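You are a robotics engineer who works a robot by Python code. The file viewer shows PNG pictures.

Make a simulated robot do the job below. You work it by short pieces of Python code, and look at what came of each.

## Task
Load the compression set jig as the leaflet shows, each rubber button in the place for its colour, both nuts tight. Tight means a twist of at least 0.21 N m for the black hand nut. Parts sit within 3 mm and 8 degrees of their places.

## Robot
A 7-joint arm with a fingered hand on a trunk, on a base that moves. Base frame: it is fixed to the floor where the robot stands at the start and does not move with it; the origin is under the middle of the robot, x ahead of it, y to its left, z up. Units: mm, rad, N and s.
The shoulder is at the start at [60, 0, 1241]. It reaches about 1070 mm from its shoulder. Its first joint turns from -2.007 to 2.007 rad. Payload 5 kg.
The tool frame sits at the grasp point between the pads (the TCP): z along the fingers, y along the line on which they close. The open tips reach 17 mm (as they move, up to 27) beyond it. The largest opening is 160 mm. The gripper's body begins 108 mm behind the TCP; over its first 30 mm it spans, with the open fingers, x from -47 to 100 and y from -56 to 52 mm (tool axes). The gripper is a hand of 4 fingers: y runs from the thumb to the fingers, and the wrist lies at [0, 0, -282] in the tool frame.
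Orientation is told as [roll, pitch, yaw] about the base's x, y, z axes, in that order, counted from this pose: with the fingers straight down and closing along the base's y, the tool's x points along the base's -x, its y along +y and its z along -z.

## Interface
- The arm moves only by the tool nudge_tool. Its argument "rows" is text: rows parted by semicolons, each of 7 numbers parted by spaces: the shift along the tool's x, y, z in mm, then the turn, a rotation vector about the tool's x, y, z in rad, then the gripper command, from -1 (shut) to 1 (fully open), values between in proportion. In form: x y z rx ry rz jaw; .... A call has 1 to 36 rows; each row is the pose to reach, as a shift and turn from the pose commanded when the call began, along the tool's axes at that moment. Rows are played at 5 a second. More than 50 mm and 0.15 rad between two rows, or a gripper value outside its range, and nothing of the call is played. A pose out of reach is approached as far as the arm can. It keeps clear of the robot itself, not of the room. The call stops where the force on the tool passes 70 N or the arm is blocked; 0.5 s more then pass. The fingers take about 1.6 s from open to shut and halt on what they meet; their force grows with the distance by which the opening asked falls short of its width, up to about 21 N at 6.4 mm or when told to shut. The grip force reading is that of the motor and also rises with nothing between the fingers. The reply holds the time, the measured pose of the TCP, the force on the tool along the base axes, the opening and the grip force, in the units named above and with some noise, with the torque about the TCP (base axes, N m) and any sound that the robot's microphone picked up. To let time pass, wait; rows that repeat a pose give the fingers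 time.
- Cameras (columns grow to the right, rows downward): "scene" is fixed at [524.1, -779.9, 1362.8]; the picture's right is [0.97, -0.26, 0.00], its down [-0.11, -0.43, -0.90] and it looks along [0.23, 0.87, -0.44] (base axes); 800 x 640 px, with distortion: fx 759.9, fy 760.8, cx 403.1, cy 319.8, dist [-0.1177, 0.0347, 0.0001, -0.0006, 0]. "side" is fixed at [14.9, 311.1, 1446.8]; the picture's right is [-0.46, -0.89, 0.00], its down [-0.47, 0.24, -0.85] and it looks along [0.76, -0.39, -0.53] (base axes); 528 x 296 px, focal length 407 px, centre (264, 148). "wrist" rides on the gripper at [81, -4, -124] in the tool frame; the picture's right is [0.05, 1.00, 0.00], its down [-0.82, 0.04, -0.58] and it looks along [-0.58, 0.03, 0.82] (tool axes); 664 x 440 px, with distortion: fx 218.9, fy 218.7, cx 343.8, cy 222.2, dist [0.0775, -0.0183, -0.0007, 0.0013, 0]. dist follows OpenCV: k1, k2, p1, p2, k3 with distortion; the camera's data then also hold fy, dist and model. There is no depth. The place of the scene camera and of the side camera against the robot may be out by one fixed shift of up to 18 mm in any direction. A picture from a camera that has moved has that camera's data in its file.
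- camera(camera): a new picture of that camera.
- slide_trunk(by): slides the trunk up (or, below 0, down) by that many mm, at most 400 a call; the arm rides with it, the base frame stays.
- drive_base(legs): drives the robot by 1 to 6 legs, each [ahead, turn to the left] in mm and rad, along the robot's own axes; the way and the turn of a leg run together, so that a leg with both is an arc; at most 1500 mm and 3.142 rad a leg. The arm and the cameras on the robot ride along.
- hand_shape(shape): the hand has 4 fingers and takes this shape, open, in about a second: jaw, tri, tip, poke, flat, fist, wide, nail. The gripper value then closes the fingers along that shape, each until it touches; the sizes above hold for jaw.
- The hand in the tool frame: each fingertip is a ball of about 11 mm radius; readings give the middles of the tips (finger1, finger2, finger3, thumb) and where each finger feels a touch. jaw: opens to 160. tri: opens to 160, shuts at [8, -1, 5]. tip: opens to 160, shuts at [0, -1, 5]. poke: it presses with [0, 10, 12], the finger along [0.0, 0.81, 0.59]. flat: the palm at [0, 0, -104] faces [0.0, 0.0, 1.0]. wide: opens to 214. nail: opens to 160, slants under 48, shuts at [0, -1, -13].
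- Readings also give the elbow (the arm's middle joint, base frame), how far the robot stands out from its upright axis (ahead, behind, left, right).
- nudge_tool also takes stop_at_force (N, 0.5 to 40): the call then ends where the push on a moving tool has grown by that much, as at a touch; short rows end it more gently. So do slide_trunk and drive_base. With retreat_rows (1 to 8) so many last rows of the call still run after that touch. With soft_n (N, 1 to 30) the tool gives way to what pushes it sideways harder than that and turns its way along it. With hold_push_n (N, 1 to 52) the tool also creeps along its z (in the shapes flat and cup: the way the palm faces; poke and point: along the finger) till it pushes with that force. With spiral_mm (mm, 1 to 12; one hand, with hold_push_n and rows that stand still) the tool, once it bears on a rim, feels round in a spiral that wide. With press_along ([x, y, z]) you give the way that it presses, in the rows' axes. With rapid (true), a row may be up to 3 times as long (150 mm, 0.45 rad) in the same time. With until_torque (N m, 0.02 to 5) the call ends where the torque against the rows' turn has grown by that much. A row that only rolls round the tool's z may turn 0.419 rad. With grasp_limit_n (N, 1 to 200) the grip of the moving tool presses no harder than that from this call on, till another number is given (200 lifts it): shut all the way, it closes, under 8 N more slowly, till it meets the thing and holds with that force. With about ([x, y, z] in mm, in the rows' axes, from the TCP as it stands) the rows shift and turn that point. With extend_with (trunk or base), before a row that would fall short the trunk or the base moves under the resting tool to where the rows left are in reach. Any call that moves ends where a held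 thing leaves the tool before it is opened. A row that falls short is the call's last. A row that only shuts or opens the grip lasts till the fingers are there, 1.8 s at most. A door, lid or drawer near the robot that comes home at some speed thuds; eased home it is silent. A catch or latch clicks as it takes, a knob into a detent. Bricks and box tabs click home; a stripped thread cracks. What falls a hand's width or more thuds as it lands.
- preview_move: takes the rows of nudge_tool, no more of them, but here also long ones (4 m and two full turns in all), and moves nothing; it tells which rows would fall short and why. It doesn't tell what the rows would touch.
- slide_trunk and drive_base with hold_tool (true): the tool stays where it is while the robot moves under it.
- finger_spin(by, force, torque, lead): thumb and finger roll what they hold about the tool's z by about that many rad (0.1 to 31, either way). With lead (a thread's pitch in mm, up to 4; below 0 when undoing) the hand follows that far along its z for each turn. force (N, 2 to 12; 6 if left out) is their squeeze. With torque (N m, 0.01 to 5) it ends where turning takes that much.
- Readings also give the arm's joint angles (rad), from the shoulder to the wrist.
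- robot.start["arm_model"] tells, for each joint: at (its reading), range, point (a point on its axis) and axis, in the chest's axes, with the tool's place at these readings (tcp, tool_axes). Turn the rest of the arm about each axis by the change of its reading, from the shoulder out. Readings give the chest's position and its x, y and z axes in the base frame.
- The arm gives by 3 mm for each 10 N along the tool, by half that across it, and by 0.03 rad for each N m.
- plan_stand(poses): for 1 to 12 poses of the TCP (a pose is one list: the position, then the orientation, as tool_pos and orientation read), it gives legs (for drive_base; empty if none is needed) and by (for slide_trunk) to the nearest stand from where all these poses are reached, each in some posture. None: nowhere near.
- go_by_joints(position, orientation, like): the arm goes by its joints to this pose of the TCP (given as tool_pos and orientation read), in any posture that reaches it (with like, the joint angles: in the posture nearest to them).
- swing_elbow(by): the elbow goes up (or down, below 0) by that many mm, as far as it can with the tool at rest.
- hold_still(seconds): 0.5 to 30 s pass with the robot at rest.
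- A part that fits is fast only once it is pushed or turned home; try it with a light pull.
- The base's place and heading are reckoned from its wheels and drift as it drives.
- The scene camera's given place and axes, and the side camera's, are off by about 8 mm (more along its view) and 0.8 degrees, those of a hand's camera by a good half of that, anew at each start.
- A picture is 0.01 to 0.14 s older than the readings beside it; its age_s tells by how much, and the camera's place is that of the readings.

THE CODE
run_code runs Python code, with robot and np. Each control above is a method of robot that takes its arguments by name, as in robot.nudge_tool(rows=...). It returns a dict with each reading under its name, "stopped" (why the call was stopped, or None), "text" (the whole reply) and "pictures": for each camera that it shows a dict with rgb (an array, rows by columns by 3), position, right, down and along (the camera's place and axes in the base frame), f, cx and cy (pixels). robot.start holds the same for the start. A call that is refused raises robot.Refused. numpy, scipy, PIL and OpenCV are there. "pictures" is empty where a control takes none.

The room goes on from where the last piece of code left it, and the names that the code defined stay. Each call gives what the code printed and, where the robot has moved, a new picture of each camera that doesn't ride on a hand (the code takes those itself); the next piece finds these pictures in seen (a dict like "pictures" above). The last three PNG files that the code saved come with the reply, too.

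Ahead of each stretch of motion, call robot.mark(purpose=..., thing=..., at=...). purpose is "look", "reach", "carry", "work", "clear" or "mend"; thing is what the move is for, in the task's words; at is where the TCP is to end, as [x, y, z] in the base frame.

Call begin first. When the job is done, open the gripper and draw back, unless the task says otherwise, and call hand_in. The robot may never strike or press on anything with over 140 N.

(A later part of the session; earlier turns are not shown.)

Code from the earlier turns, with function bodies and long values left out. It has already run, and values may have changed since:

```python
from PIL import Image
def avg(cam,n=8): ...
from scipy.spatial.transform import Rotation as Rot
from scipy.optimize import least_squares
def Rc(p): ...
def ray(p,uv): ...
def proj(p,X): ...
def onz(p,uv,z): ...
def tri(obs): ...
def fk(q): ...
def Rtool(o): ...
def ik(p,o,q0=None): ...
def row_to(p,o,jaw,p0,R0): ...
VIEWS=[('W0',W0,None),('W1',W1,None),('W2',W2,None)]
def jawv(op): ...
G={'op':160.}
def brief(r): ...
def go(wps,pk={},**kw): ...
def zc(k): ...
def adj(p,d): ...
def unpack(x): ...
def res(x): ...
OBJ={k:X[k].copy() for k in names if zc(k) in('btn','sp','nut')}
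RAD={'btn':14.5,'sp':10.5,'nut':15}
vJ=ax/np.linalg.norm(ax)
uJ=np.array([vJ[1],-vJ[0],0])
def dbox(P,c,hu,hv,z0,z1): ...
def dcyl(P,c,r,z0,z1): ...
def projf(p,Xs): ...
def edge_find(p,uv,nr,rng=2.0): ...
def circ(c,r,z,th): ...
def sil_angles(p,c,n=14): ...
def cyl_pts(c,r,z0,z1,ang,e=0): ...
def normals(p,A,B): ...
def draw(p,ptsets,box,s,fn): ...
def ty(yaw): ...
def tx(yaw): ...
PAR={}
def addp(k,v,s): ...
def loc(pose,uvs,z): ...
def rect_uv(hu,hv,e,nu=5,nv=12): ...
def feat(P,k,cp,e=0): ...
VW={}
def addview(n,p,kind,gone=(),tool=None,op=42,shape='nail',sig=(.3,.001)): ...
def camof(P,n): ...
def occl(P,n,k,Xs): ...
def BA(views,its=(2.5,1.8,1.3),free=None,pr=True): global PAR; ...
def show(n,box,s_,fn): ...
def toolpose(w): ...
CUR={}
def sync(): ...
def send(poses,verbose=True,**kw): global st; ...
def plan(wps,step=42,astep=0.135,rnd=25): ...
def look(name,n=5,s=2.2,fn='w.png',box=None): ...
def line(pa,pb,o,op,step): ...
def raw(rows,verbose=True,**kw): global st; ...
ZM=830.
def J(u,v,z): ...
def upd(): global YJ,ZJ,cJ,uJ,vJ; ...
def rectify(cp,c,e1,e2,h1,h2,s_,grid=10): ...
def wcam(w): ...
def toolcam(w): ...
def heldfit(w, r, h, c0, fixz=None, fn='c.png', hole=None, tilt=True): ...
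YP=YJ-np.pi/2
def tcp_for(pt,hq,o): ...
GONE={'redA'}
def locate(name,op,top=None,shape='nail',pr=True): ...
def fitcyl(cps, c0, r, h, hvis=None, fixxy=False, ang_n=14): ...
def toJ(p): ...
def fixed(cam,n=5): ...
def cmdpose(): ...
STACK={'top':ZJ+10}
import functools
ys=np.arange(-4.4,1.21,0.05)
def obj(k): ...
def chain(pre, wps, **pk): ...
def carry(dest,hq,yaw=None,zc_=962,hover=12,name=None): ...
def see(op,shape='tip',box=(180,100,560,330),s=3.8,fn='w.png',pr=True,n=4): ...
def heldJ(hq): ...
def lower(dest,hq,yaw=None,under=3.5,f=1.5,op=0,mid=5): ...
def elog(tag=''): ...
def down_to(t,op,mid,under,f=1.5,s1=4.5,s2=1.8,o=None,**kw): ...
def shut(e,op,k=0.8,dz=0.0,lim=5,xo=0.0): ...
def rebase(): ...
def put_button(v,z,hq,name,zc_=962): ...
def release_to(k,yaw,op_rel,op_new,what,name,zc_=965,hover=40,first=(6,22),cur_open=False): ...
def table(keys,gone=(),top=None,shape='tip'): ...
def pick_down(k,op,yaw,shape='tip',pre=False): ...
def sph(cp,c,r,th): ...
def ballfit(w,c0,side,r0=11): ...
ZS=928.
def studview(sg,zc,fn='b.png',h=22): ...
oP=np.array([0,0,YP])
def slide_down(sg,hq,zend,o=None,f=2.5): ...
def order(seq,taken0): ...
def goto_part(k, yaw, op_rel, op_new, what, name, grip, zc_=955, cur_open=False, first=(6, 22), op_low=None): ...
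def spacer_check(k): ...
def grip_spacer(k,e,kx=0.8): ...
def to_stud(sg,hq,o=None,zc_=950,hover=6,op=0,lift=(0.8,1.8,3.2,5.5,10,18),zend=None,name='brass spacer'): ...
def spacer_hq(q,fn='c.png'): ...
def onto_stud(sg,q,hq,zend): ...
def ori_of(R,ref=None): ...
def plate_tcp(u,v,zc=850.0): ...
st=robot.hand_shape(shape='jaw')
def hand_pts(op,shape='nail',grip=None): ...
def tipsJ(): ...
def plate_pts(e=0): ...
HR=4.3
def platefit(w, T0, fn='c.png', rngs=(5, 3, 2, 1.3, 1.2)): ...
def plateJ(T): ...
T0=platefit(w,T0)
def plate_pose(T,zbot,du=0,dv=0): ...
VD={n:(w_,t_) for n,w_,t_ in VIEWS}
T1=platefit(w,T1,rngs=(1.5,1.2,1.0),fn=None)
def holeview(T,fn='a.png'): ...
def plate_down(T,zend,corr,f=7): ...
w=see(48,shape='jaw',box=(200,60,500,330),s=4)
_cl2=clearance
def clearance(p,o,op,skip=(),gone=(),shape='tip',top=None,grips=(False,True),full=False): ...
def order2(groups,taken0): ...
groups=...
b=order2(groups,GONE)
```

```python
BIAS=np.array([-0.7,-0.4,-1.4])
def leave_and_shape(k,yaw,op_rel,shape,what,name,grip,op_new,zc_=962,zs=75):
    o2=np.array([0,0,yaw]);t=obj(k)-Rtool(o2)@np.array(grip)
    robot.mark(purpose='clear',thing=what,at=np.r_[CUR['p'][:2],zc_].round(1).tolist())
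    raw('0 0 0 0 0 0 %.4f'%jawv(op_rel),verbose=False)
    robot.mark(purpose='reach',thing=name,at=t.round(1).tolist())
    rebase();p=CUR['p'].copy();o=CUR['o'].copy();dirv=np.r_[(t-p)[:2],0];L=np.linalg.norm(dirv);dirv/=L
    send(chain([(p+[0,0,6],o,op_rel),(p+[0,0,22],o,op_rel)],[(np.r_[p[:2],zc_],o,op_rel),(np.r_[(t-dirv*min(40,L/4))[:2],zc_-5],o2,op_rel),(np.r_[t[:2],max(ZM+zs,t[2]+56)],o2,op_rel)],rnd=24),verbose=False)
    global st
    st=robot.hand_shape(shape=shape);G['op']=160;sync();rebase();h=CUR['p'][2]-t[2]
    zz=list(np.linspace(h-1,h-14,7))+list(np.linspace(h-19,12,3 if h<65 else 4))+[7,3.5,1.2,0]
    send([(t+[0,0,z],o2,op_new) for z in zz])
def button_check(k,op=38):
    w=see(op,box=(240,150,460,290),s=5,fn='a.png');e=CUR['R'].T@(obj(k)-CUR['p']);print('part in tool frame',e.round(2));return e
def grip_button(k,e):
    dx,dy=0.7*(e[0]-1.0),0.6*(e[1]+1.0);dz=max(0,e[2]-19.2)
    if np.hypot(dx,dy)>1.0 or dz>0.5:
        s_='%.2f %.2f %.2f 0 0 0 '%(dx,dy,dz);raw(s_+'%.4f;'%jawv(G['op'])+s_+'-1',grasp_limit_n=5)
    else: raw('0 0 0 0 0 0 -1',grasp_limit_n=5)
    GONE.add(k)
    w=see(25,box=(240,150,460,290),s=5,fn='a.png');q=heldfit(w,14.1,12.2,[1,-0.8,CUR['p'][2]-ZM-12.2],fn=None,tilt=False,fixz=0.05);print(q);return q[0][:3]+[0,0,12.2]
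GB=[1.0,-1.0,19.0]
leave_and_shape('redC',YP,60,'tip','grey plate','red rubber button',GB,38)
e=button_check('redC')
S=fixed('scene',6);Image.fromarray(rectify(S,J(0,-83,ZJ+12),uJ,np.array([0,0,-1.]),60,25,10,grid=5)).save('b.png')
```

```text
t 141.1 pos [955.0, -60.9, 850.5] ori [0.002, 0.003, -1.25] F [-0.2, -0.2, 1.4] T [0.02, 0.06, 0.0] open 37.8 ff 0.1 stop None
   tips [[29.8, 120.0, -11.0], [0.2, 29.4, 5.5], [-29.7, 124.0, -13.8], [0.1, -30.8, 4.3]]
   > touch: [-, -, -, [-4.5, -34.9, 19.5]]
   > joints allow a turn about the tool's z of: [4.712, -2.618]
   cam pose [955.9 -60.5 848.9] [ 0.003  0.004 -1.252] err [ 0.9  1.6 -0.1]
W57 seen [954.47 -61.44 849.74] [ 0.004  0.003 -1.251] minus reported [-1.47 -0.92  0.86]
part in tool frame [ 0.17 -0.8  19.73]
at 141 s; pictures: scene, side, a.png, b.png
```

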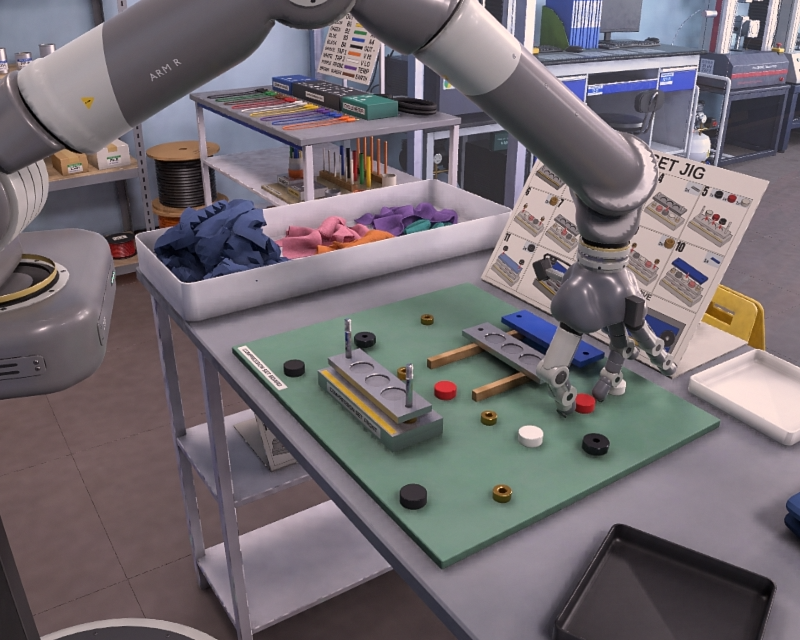

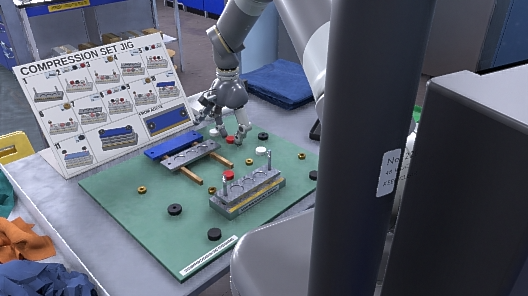

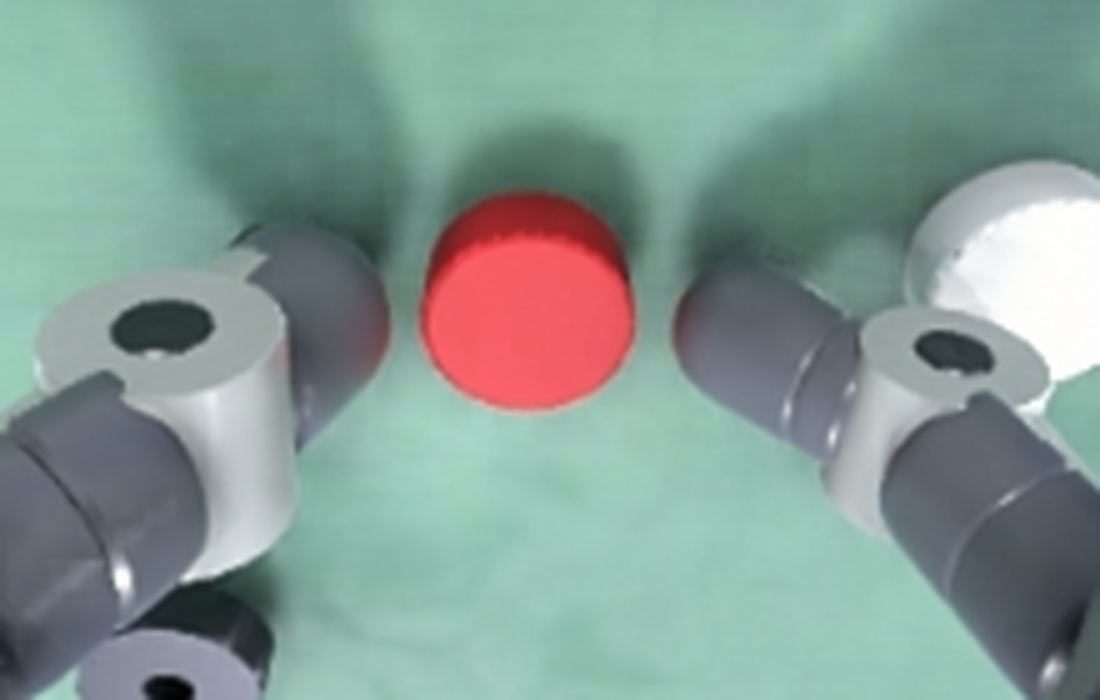

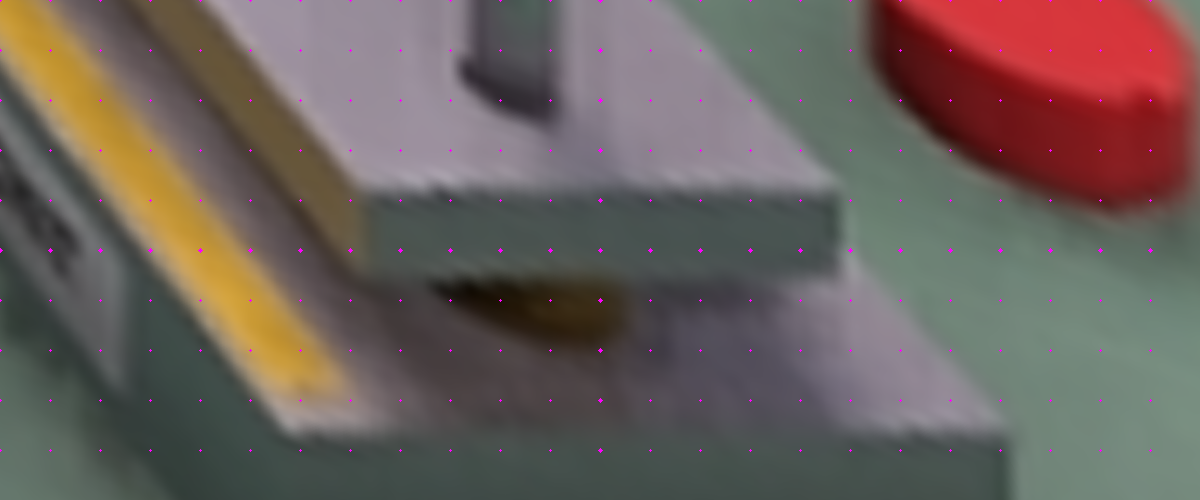

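```python
Z1=ZJ+18.3
def put_button(v,z,hq,name,zc_=962):
    dest=J(0,v,z);rebase();carry(dest,hq,name=name,hover=12,zc_=zc_)
    w=see(25,fn=None);print('hover',heldJ(hq).round(2),'in hand',heldfit(w,14.1,12.2,[hq[0],hq[1],hq[2]-12.2],fn=None,tilt=False,fixz=0.05)[0][:3])
    if st['opening']<22 or st['stopped']: return False
    rebase();lower(dest,hq,under=3);see(25,s=3);print('at touch',heldJ(hq).round(2),'wanted',v,z-ZJ);return True
e[2]=19.2
hq=grip_button('redC',e)
put_button(0,Z1,hq,'red rubber button')
```

```text
t 141.8 pos [954.6, -61.2, 851.0] ori [0.002, 0.003, -1.25] F [-0.6, -0.2, 1.2] T [-0.05, 0.06, -0.03] open 24.5 ff 2.7 stop None
   tips [[29.8, 125.5, -15.0], [0.2, 22.2, 7.0], [-29.7, 124.0, -13.8], [0.5, -27.2, 4.7]]
   > mean force: [-0.61, -0.58, 1.58]
   > touch: [-, [-0.8, 12.8, 7.2], -, [-1.6, -25.2, 15.0]]
   > joints allow a turn about the tool's z of: [4.712, -2.618]
   cam pose [955.6 -60.8 849.4] [ 0.002  0.003 -1.252]
W58 seen [954.14 -61.77 850.14] [ 0.004  0.003 -1.25 ] minus reported [-1.48 -0.98  0.75]
(array([ 0.271, -0.904,  7.917, -0.   , -0.   ]), np.float64(0.10063805330744324), np.int64(46))
t 144.9 pos [699.2, 3.7, 907.5] ori [0.002, 0.003, -1.25] F [-0.5, -0.2, -0.2] T [-0.01, 0.0, -0.02] open 24.3 ff 5.2 stop None
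   tips [[30.1, 100.4, 2.9], [0.3, 21.8, 6.5], [-29.8, 104.4, -0.3], [0.0, -25.2, 3.9]]
   > touch: [-, [-1.3, 12.9, 7.7], -, [0.6, -14.5, 5.7]]
   > joints allow a turn about the tool's z of: [5.236, -3.142]
   cam pose [698.5   3.5 905.2] [ 0.003  0.002 -1.252] err [-1.4  2.3 -0.3]
W59 seen [697.76   3.01 906.19] [ 0.003  0.003 -1.251] minus reported [-0.74 -0.45  1.  ]
hover [-1.4   2.45 30.99] in hand [ 0.022 -0.714  7.921]
t 146.9 pos [700.4, 3.1, 894.5] ori [0.003, 0.003, -1.25] F [0.9, -0.1, 0.6] T [-0.02, 0.0, 0.03] open 24.3 ff 4.7 stop stopped in row 7: the force on the tool changed by as much as was asked; the commanded pose now lies on the row's line, as far along as the tool got
   tips [[30.1, 100.4, 2.9], [0.3, 21.8, 6.5], [-29.8, 104.4, -0.3], [0.0, -25.2, 3.9]]
   > touch: [-, [-0.6, 13.5, 8.4], -, [0.4, -15.0, 6.9]]
   > joints allow a turn about the tool's z of: [5.236, -3.142]
   > stopped in row 7: the force on the tool changed by as much as was asked; the commanded pose now lies on the row's line, as far along as the tool got
   cam pose [699.6   2.8 892.5] [ 0.004  0.001 -1.252] err [-0.3  1.6  2. ]
W60 seen [699.42   1.98 893.14] [ 0.005  0.002 -1.251] minus reported [-0.2  -0.84  0.64]
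at touch [-0.12  0.93 17.94] wanted 0 18.299999999999955
at 147 s; pictures: scene, side, a.png, w.png
```

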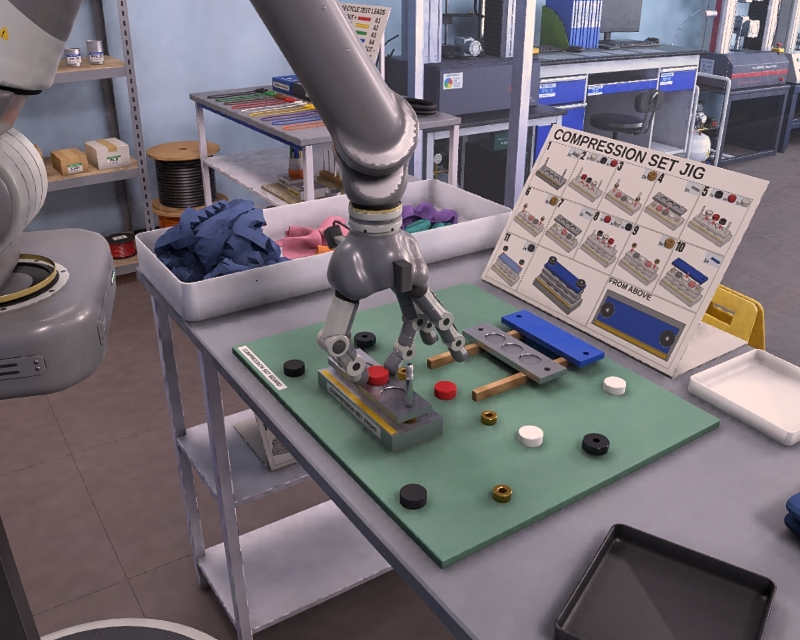

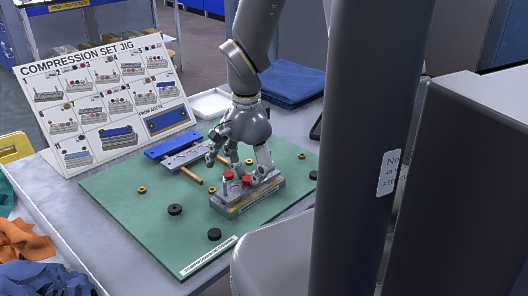

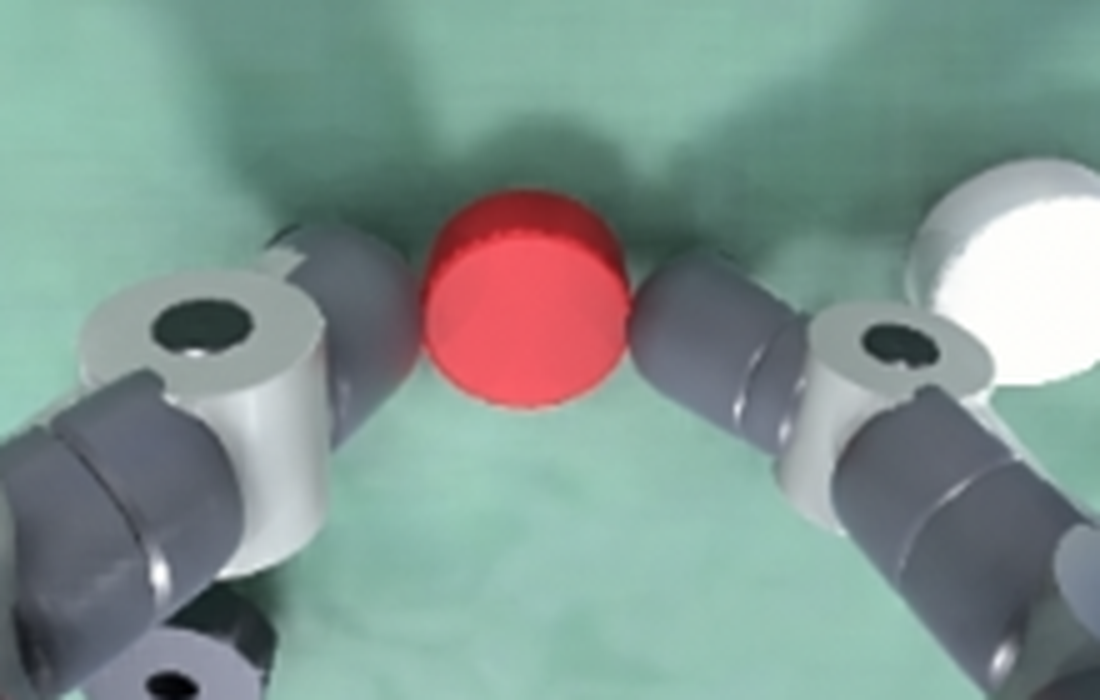

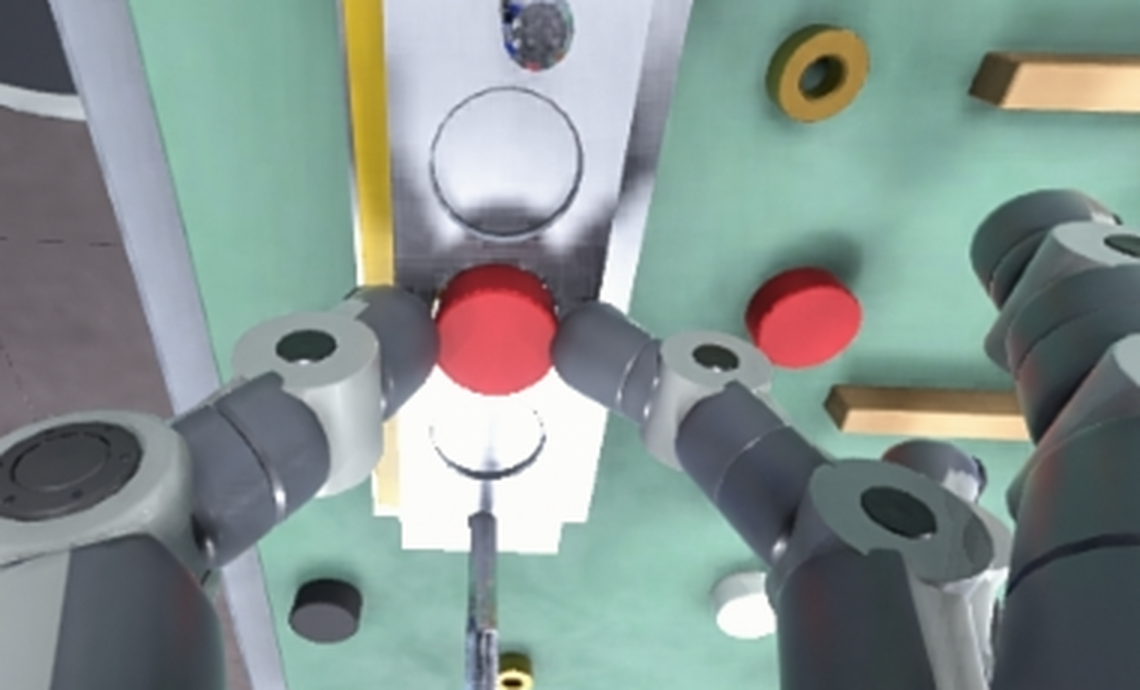

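```python
def check_btn(v,z,name):
    q=fitcyl([fixed('scene'),fixed('side')],J(0,v,z+9.4),14.1,12);print(name,'top at',(toJ(q)-[0,v,z-ZJ]).round(2))
goto_part('whiteA',YP,38,38,'red rubber button','white rubber button',GB,zc_=962)
check_btn(0,Z1,'red');e=button_check('whiteA')
if np.abs(e-GB).max()<2.5:
    e[2]=min(e[2],19.2) if 'touch' in st else e[2]
    hq=grip_button('whiteA',e);put_button(37,Z1,hq,'white rubber button')
```

```text
t 151.7 pos [861.6, -111.0, 851.2] ori [0.002, 0.003, -1.25] F [0.1, 0.0, 1.3] T [-0.01, 0.02, 0.01] open 38.1 ff 0.0 stop None
   tips [[29.8, 125.3, -15.0], [0.2, 30.0, 6.7], [-29.5, 125.1, -14.7], [0.3, -31.2, 3.8]]
   > touch: [-, -, -, [-5.0, -34.7, 18.6]]
   > joints allow a turn about the tool's z of: [5.061, -2.793]
   cam pose [ 860.5 -110.7  848.3] [ 0.003  0.003 -1.253] err [ 0.2  0.5 -0.7]
red top at [-0.39  0.75 10.92]
W61 seen [ 859.9  -111.72  849.69] [ 0.004  0.001 -1.25 ] minus reported [-0.61 -1.01  1.36]
part in tool frame [ 1.31 -0.57 19.69]
t 153.2 pos [860.5, -111.2, 850.6] ori [0.0, 0.003, -1.25] F [-1.4, -0.4, 2.0] T [-0.02, 0.02, -0.02] open 24.6 ff 5.0 stop None
   tips [[29.4, 112.3, -5.2], [0.3, 22.5, 6.1], [-29.9, 111.2, -3.9], [-0.1, -25.5, 4.1]]
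   > mean force: [-1.01, -0.4, 1.75]
   > touch: [-, [1.0, 13.5, 6.7], -, [-1.1, -17.9, 10.1]]
   > joints allow a turn about the tool's z of: [5.061, -2.793]
   cam pose [ 859.8 -110.9  848.2] [ 0.001  0.003 -1.253]
W62 seen [ 859.   -112.01  849.75] [ 0.003  0.002 -1.25 ] minus reported [-0.82 -1.08  1.5 ]
(array([ 1.24 ,  0.039,  7.514,  0.   , -0.001]), np.float64(0.2999217335240175), np.int64(46))
t 156.1 pos [688.3, 33.9, 906.4] ori [-0.004, -0.003, -1.25] F [-0.6, -0.4, -0.6] T [0.01, 0.0, -0.01] open 23.7 ff 4.9 stop None
   tips [[30.2, 99.9, 2.6], [0.3, 22.5, 6.1], [-30.4, 99.9, 1.4], [-0.3, -23.7, 4.5]]
   > touch: [-, [1.5, 15.3, 7.1], -, [-1.3, -13.6, 7.1]]
   > joints allow a turn about the tool's z of: [5.236, -3.316]
   cam pose [687.2  34.9 905.9] [-0.003 -0.003 -1.249] err [-0.4 -0.2  0.8]
W63 seen [686.42  34.3  905.58] [-0.003 -0.003 -1.25 ] minus reported [-0.77 -0.57 -0.31]
hover [-1.37 36.59 30.78] in hand [1.407 0.285 7.504]
t 158.0 pos [687.4, 34.7, 892.9] ori [-0.003, -0.003, -1.25] F [0.4, 0.2, 0.6] T [0.03, -0.01, -0.01] open 23.9 ff 5.4 stop stopped in row 7: the force on the tool changed by as much as was asked; the commanded pose now lies on the row's line, as far along as the tool got
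   tips [[30.2, 99.9, 2.6], [0.3, 21.3, 5.4], [-30.4, 99.9, 1.4], [0.1, -24.1, 5.1]]
   > touch: [-, [1.3, 14.6, 7.4], -, [-0.8, -13.9, 6.5]]
   > joints allow a turn about the tool's z of: [5.236, -3.316]
   > stopped in row 7: the force on the tool changed by as much as was asked; the commanded pose now lies on the row's line, as far along as the tool got
   cam pose [686.   35.3 893. ] [ 0.    -0.002 -1.25 ] err [-1.6  0.2  2.9]
W64 seen [686.45  35.   892.83] [-0.    -0.003 -1.249] minus reported [ 0.44 -0.25 -0.14]
at touch [-1.08 37.25 18.03] wanted 37 18.299999999999955
at 158 s; pictures: scene, side, a.png, w.png
```

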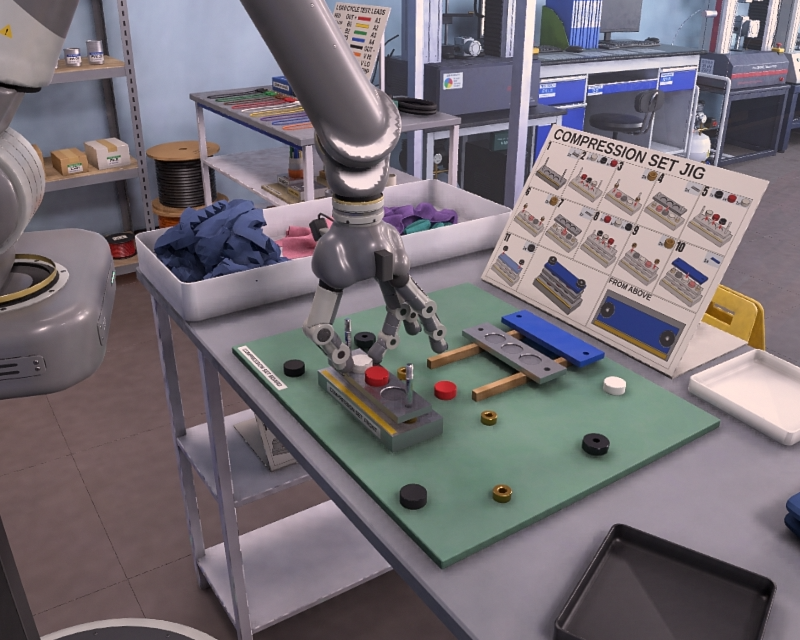

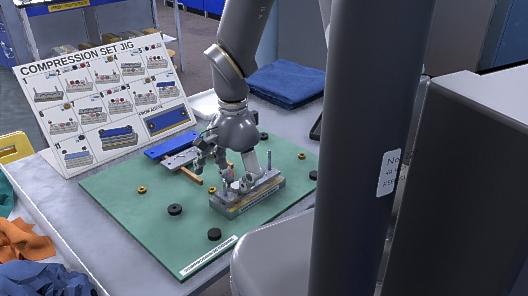

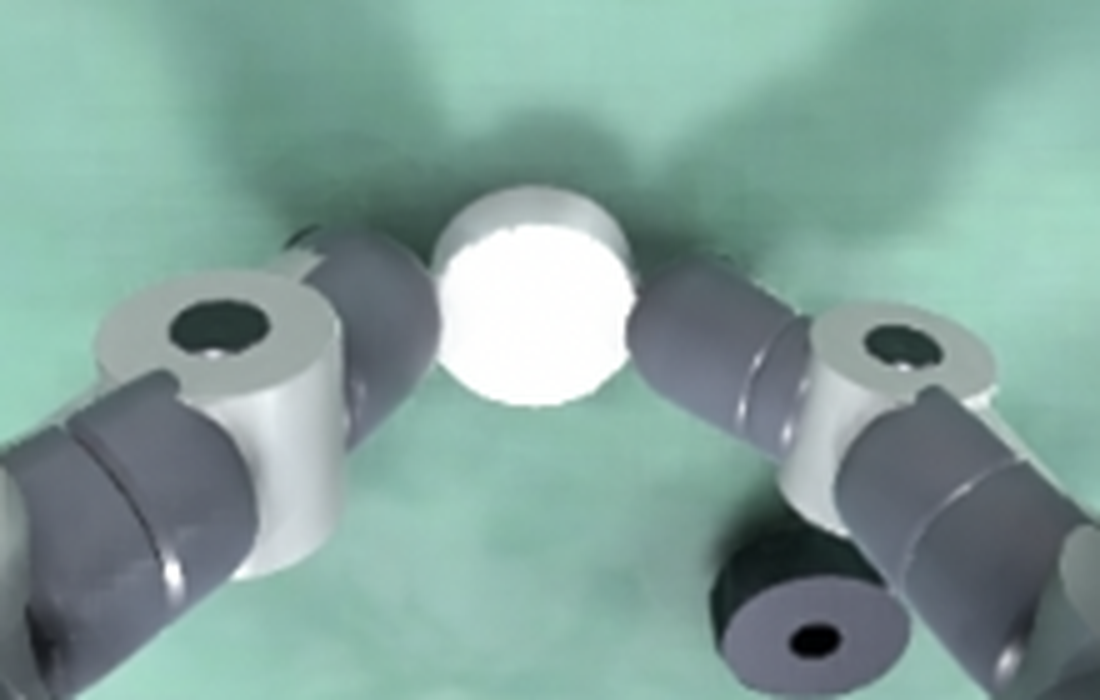

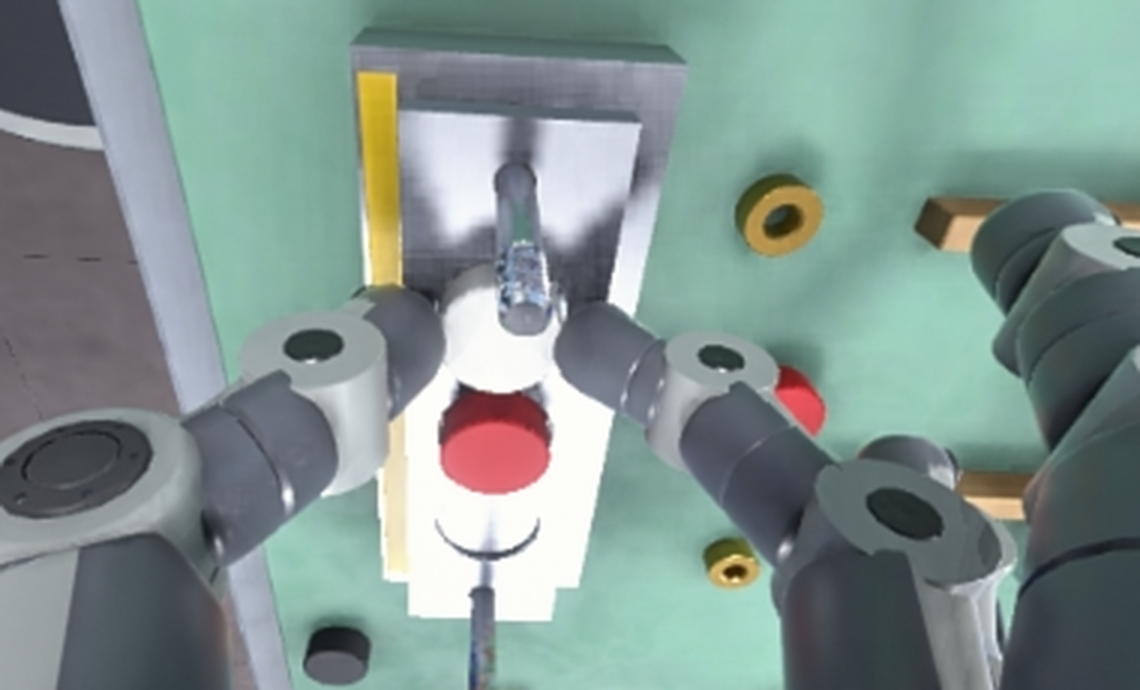

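```python
def fitdisc(cps,c0,r,ths=None):
    q=np.r_[c0,0,0].astype(float);th=np.linspace(0,6.283,40,endpoint=False)
    pts=lambda q,e=0: circ([0,0],r,0,th+e)@Rot.from_rotvec(q[3]*uJ+q[4]*vJ).as_matrix().T+q[:3]
    for rng in(2.5,1.6,1.2):
        M=[]
        for cp in cps:
            uv,nr=normals(cp,pts(q),pts(q,0.01));off,ok=edge_find(cp,uv,nr,rng);M.append((cp,uv+off[:,None]*nr,nr,ok))
        so=least_squares(lambda q:np.r_[np.concatenate([((projf(cp,pts(q))-tg)*nr).sum(1)[ok] for cp,tg,nr,ok in M])/0.2,q[3:]/0.2],q,loss='cauchy');q=so.x
    return q,pts(q)
S=fixed('scene',8)
q,pp=fitdisc([S,camof(PAR,'W64'),camof(PAR,'W63')],J(0,0,Z1+10),14.1);print((toJ(q[:3])-[0,0,18.3]).round(2),q[3:])
ims=[]
for cp in(S,camof(PAR,'W64')):
    u=projf(cp,q[:3])[0].astype(int);ims.append(draw(cp,[pp],(u[0]-28,u[1]-28,u[0]+28,u[1]+28),12,None))
Image.fromarray(np.hstack(ims)).save('a.png')
q,pp=fitdisc([camof(PAR,'W21'),camof(PAR,'W22'),camof(PAR,'W11')],J(0,37,ZJ+9.4),14.1);print('first layer red',toJ(q[:3]).round(2),q[3:])
```

```text
[-0.15 -0.03 10.59] [0.114 0.013]
first layer red [ 0.23 37.64 11.81] [ 0.005 -0.068]
at 158 s; pictures: a.png
```

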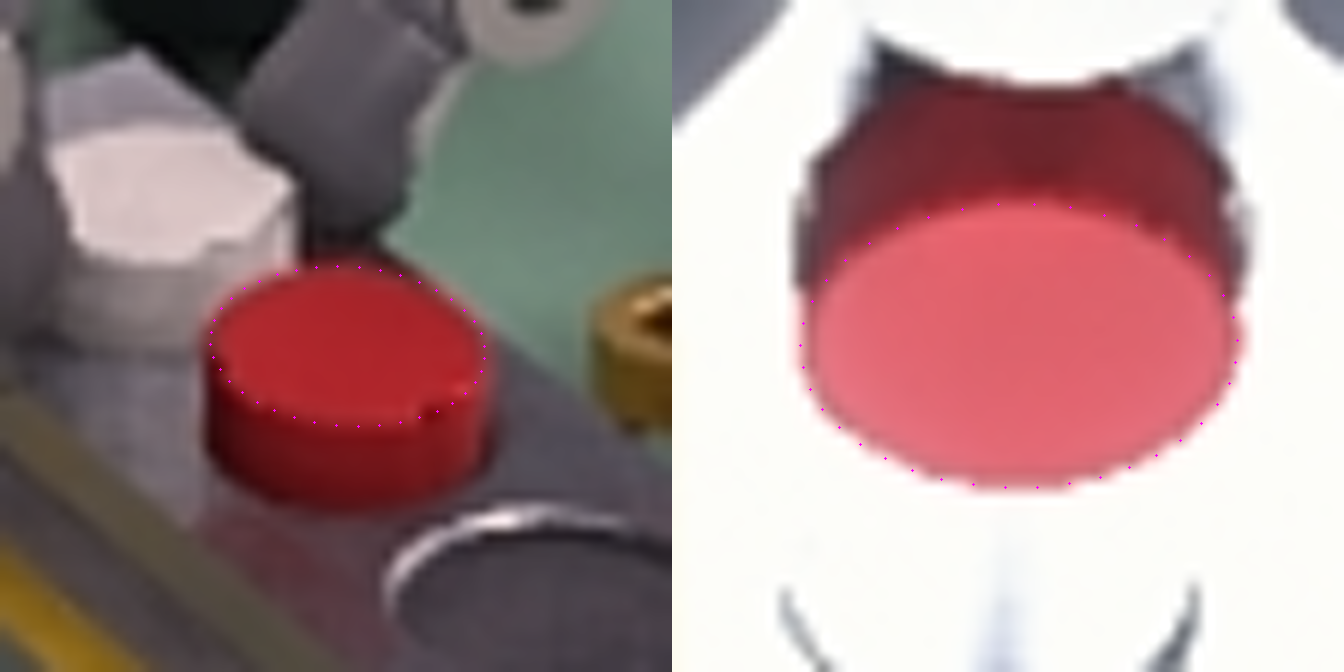

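```python
def stackfit(cps,ztop,x0=(0,0,0),fn=None):
    a=np.linspace(-.85,.85,11);b=np.linspace(-.97,.97,30)
    def pts(x,e=0):
        Q=np.r_[np.c_[(a+e)*24.1,np.full(11,83.1)],np.c_[(a+e)*24.1,np.full(11,-83.1)],np.c_[np.full(30,24.1),(b+e)*83.1],np.c_[np.full(30,-24.1),(b+e)*83.1]]
        c=J(x[0],x[1],0);return loc([c[0],c[1],YJ+x[2]],Q,ztop+x[3])
    x=np.r_[x0,0.]
    for rng in(1.8,1.3,1.0):
        M=[]
        for cp in cps:
            uv,nr=normals(cp,pts(x),pts(x,0.01));off,ok=edge_find(cp,uv,nr,rng);M.append((cp,uv+off[:,None]*nr,nr,ok))
        so=least_squares(lambda x:np.r_[np.concatenate([((projf(cp,pts(x))-tg)*nr).sum(1)[ok] for cp,tg,nr,ok in M])/0.2,x/[1,1,.01,.5]],x,loss='cauchy');x=so.x
    print('plate on the studs: du,dv,yaw,dz',x.round(3));return x
x=stackfit([S,camof(PAR,'W64'),camof(PAR,'W63'),camof(PAR,'W60'),camof(PAR,'W59')],Z1)
for n in('W59','W60','W63','W64'): stackfit([camof(PAR,n)],Z1)
ims=[rectify(camof(PAR,n),J(0,0,Z1),-vJ,-uJ,90,26,8,grid=5) for n in('W59','W60','W63')]
Image.fromarray(np.vstack(ims)).save('a.png')
```

```text
plate on the studs: du,dv,yaw,dz [-0.258 -0.334 -0.004  0.504]
plate on the studs: du,dv,yaw,dz [-0.308 -0.383 -0.005  0.349]
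plate on the studs: du,dv,yaw,dz [-0.271 -0.322 -0.005  0.564]
plate on the studs: du,dv,yaw,dz [-0.272 -0.125 -0.002  0.996]
plate on the studs: du,dv,yaw,dz [-0.298 -0.281 -0.003  0.625]
at 158 s; pictures: a.png
```

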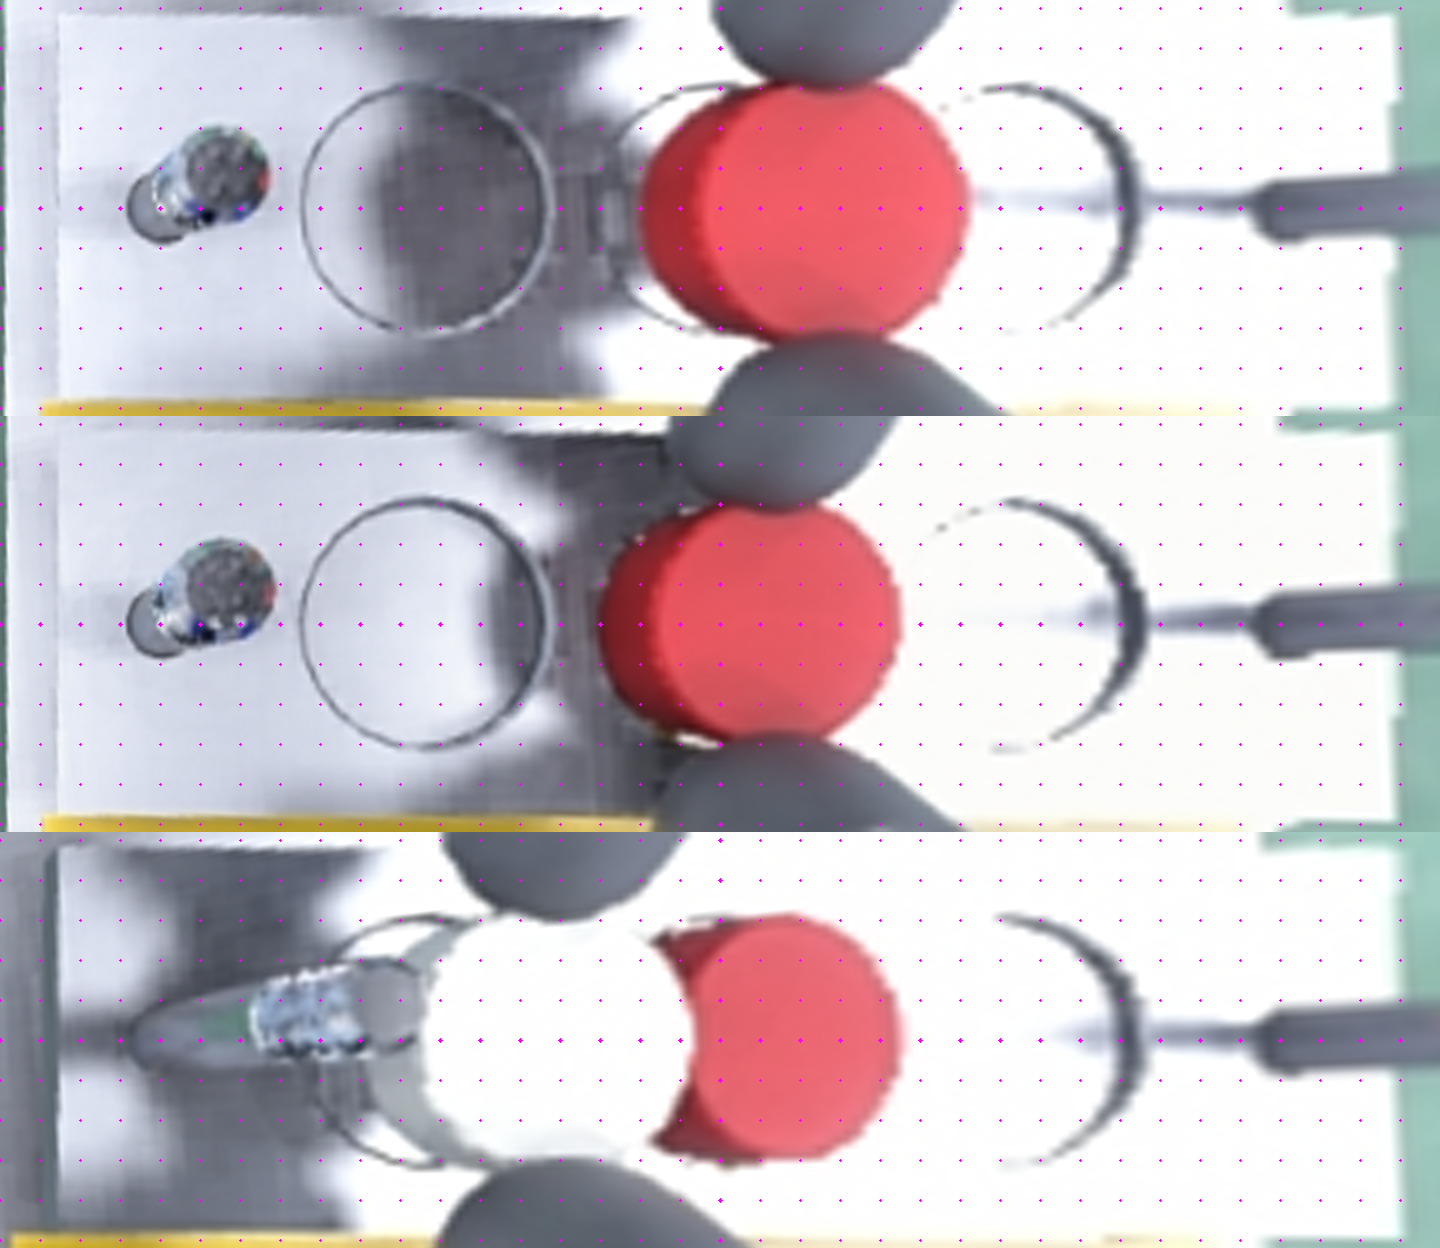

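```python
robot.mark(purpose='mend',thing='red rubber button',at=tcp_for(J(0,28,Z1+2),hq,oP).round(1).tolist())
elog();hq=np.array([1.35,0.2,19.7]);h0=heldJ(hq);print(h0)
p=CUR['p'].copy();o=CUR['o'].copy();a=p+[0,0,2.6]+(-0.3-h0[0])*uJ;b=a+(28.1-h0[1])*vJ
send([(p+[0,0,2.6],o,0)]+line(a,a+(b-a)*0.7,o,0,3.3)+line(a+(b-a)*0.7,b,o,0,1.0),stop_at_force=2)
w=see(25,s=3);print(heldJ(hq).round(2));elog()
S=fixed('scene',8);q,pp=fitdisc([S,CUR['cam']],J(0,-0.5,Z1+10),14.1);print((toJ(q[:3])-[0,0,18.3]).round(2),q[3:])
u=projf(S,q[:3])[0].astype(int);draw(S,[pp],(u[0]-35,u[1]-28,u[0]+35,u[1]+28),12,'a.png')
```

```text
cmd [688.4  35.5 893.8] seen-cmd [-1.96 -0.48 -0.95] [-0.002 -0.001 -0.001] tool_pos-cmd [-1.  -0.8 -0.9]
[-0.916 37.358 18.048]
t 159.6 pos [689.9, 27.2, 896.6] ori [-0.003, -0.003, -1.25] F [-0.1, -0.1, -0.5] T [0.0, -0.02, 0.0] open 23.9 ff 5.0 stop None
   tips [[30.2, 99.9, 2.6], [0.3, 21.3, 5.4], [-30.4, 99.9, 1.4], [0.1, -24.1, 5.1]]
   > touch: [-, [2.3, 14.5, 5.3], -, [-0.9, -13.9, 7.6]]
   > joints allow a turn about the tool's z of: [5.236, -3.316]
   cam pose [689.3  26.7 894.4] [-0.002 -0.002 -1.25 ] err [-0.7  0.2 -1.1]
W65 seen [689.5   27.01 895.92] [-0.001 -0.002 -1.249] minus reported [0.19 0.34 1.54]
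[-0.58 28.82 21.14]
 cmd [692.   26.7 896.3] seen-cmd [-2.51  0.27 -0.34] [-0.001  0.001 -0.002] tool_pos-cmd [-2.1  0.5  0.3]
[-0.35 -0.66  9.4 ] [ 0.042 -0.002]
at 160 s; pictures: scene, side, w.png, a.png
```

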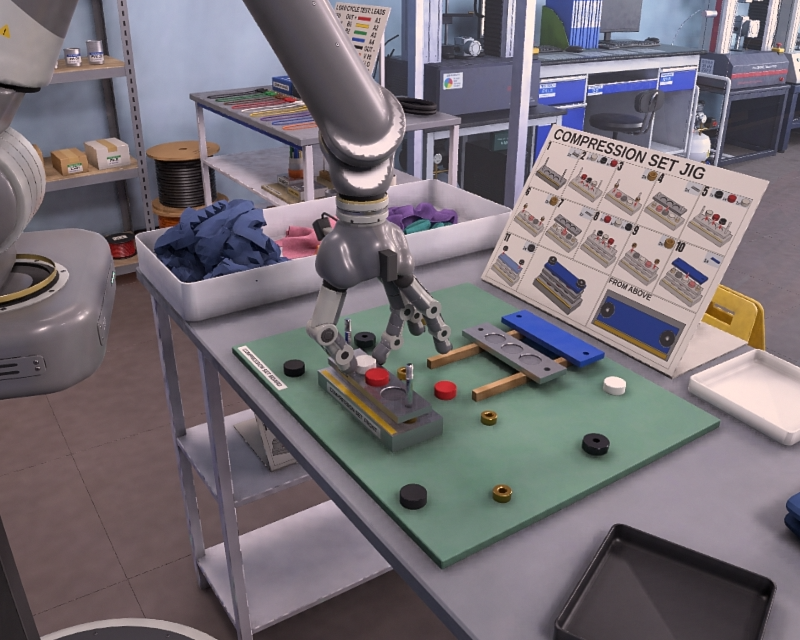

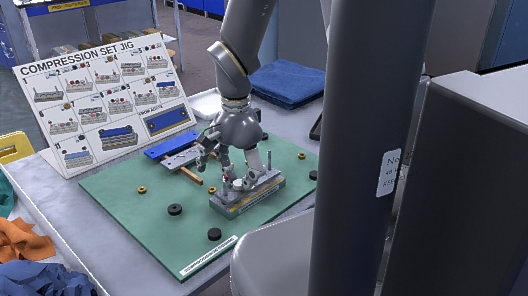

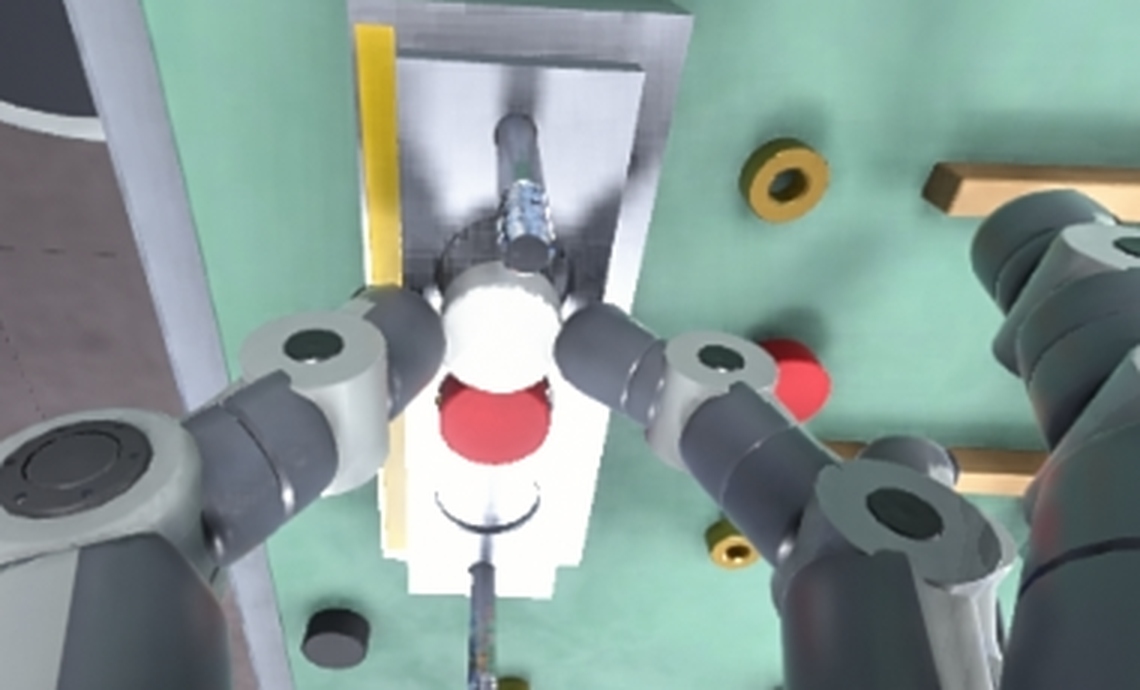

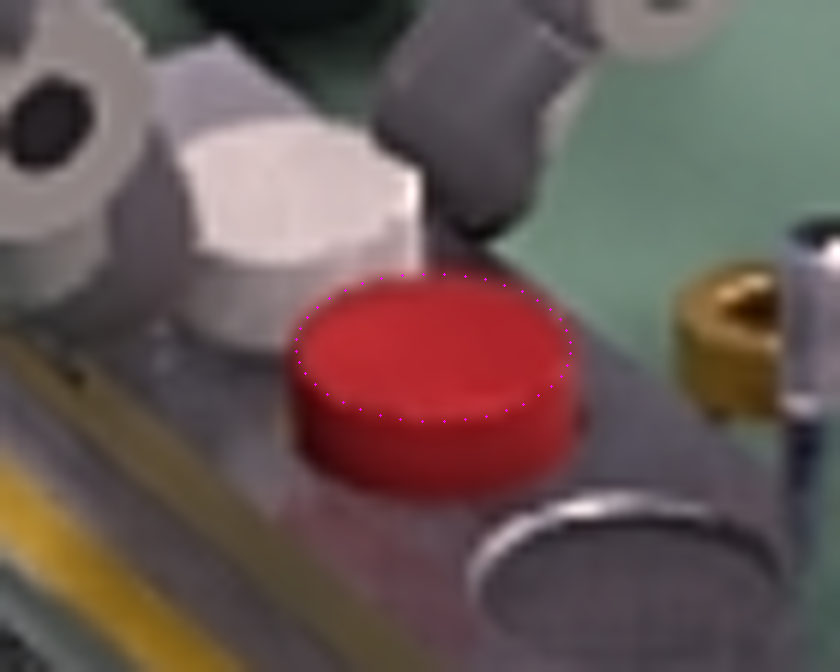

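```python
robot.mark(purpose='carry',thing='white rubber button',at=tcp_for(J(-0.1,36.65,Z1),hq,oP).round(1).tolist())
def centre_and_lower(uv,z,hq,tol=0.55,tries=2):
    # the held button hovers a few mm over the pocket: trim by the camera, then down to the touch
    for i in range(tries):
        h=heldJ(hq);e=np.array(uv)-h[:2];p=CUR['p'].copy();o=CUR['o'].copy();c=e[0]*uJ+e[1]*vJ;dz=h[2]-(z-ZJ)
        if np.hypot(*e)<tol or i==tries-1: break
        send([(p+0.8*c-[0,0,0.3*(dz-1)],o,0),(p+0.8*c-[0,0,0.6*(dz-1)],o,0)],verbose=False);see(25,fn=None,pr=False);print('trimmed to',heldJ(hq).round(2))
    send(line(p,p+0.7*c-[0,0,max(dz-1.5,0.3)],o,0,1.7)+line(p+0.7*c-[0,0,max(dz-1.5,0.3)],p+0.7*c-[0,0,dz+3],o,0,1.5),stop_at_force=1.5,verbose=False)
    see(25,s=3,pr=False);print(st['stopped'] is not None,st['ft_force'],'at touch',heldJ(hq).round(2),'wanted',uv,round(z-ZJ,1));return np.array(uv)-heldJ(hq)[:2]
p=CUR['p'].copy();o=CUR['o'].copy();b=p+0.3*uJ+8.7*vJ
send(line(p,b,o,0,3)+[(b-[0,0,0.3],o,0)],verbose=False);see(25,fn=None);print(heldJ(hq).round(2))
e=centre_and_lower((-0.1,36.65),Z1+0.3,hq)
```

```text
W66 seen [687.34  34.59 896.1 ] [-0.001 -0.004 -1.25 ] minus reported [-0.08 -0.11  1.34]
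[-0.22 36.67 21.31]
True [0.3, 0.5, 0.2] at touch [ 0.89 36.77 18.24] wanted (-0.1, 36.65) 18.6
at 162 s; pictures: scene, side, w.png
```

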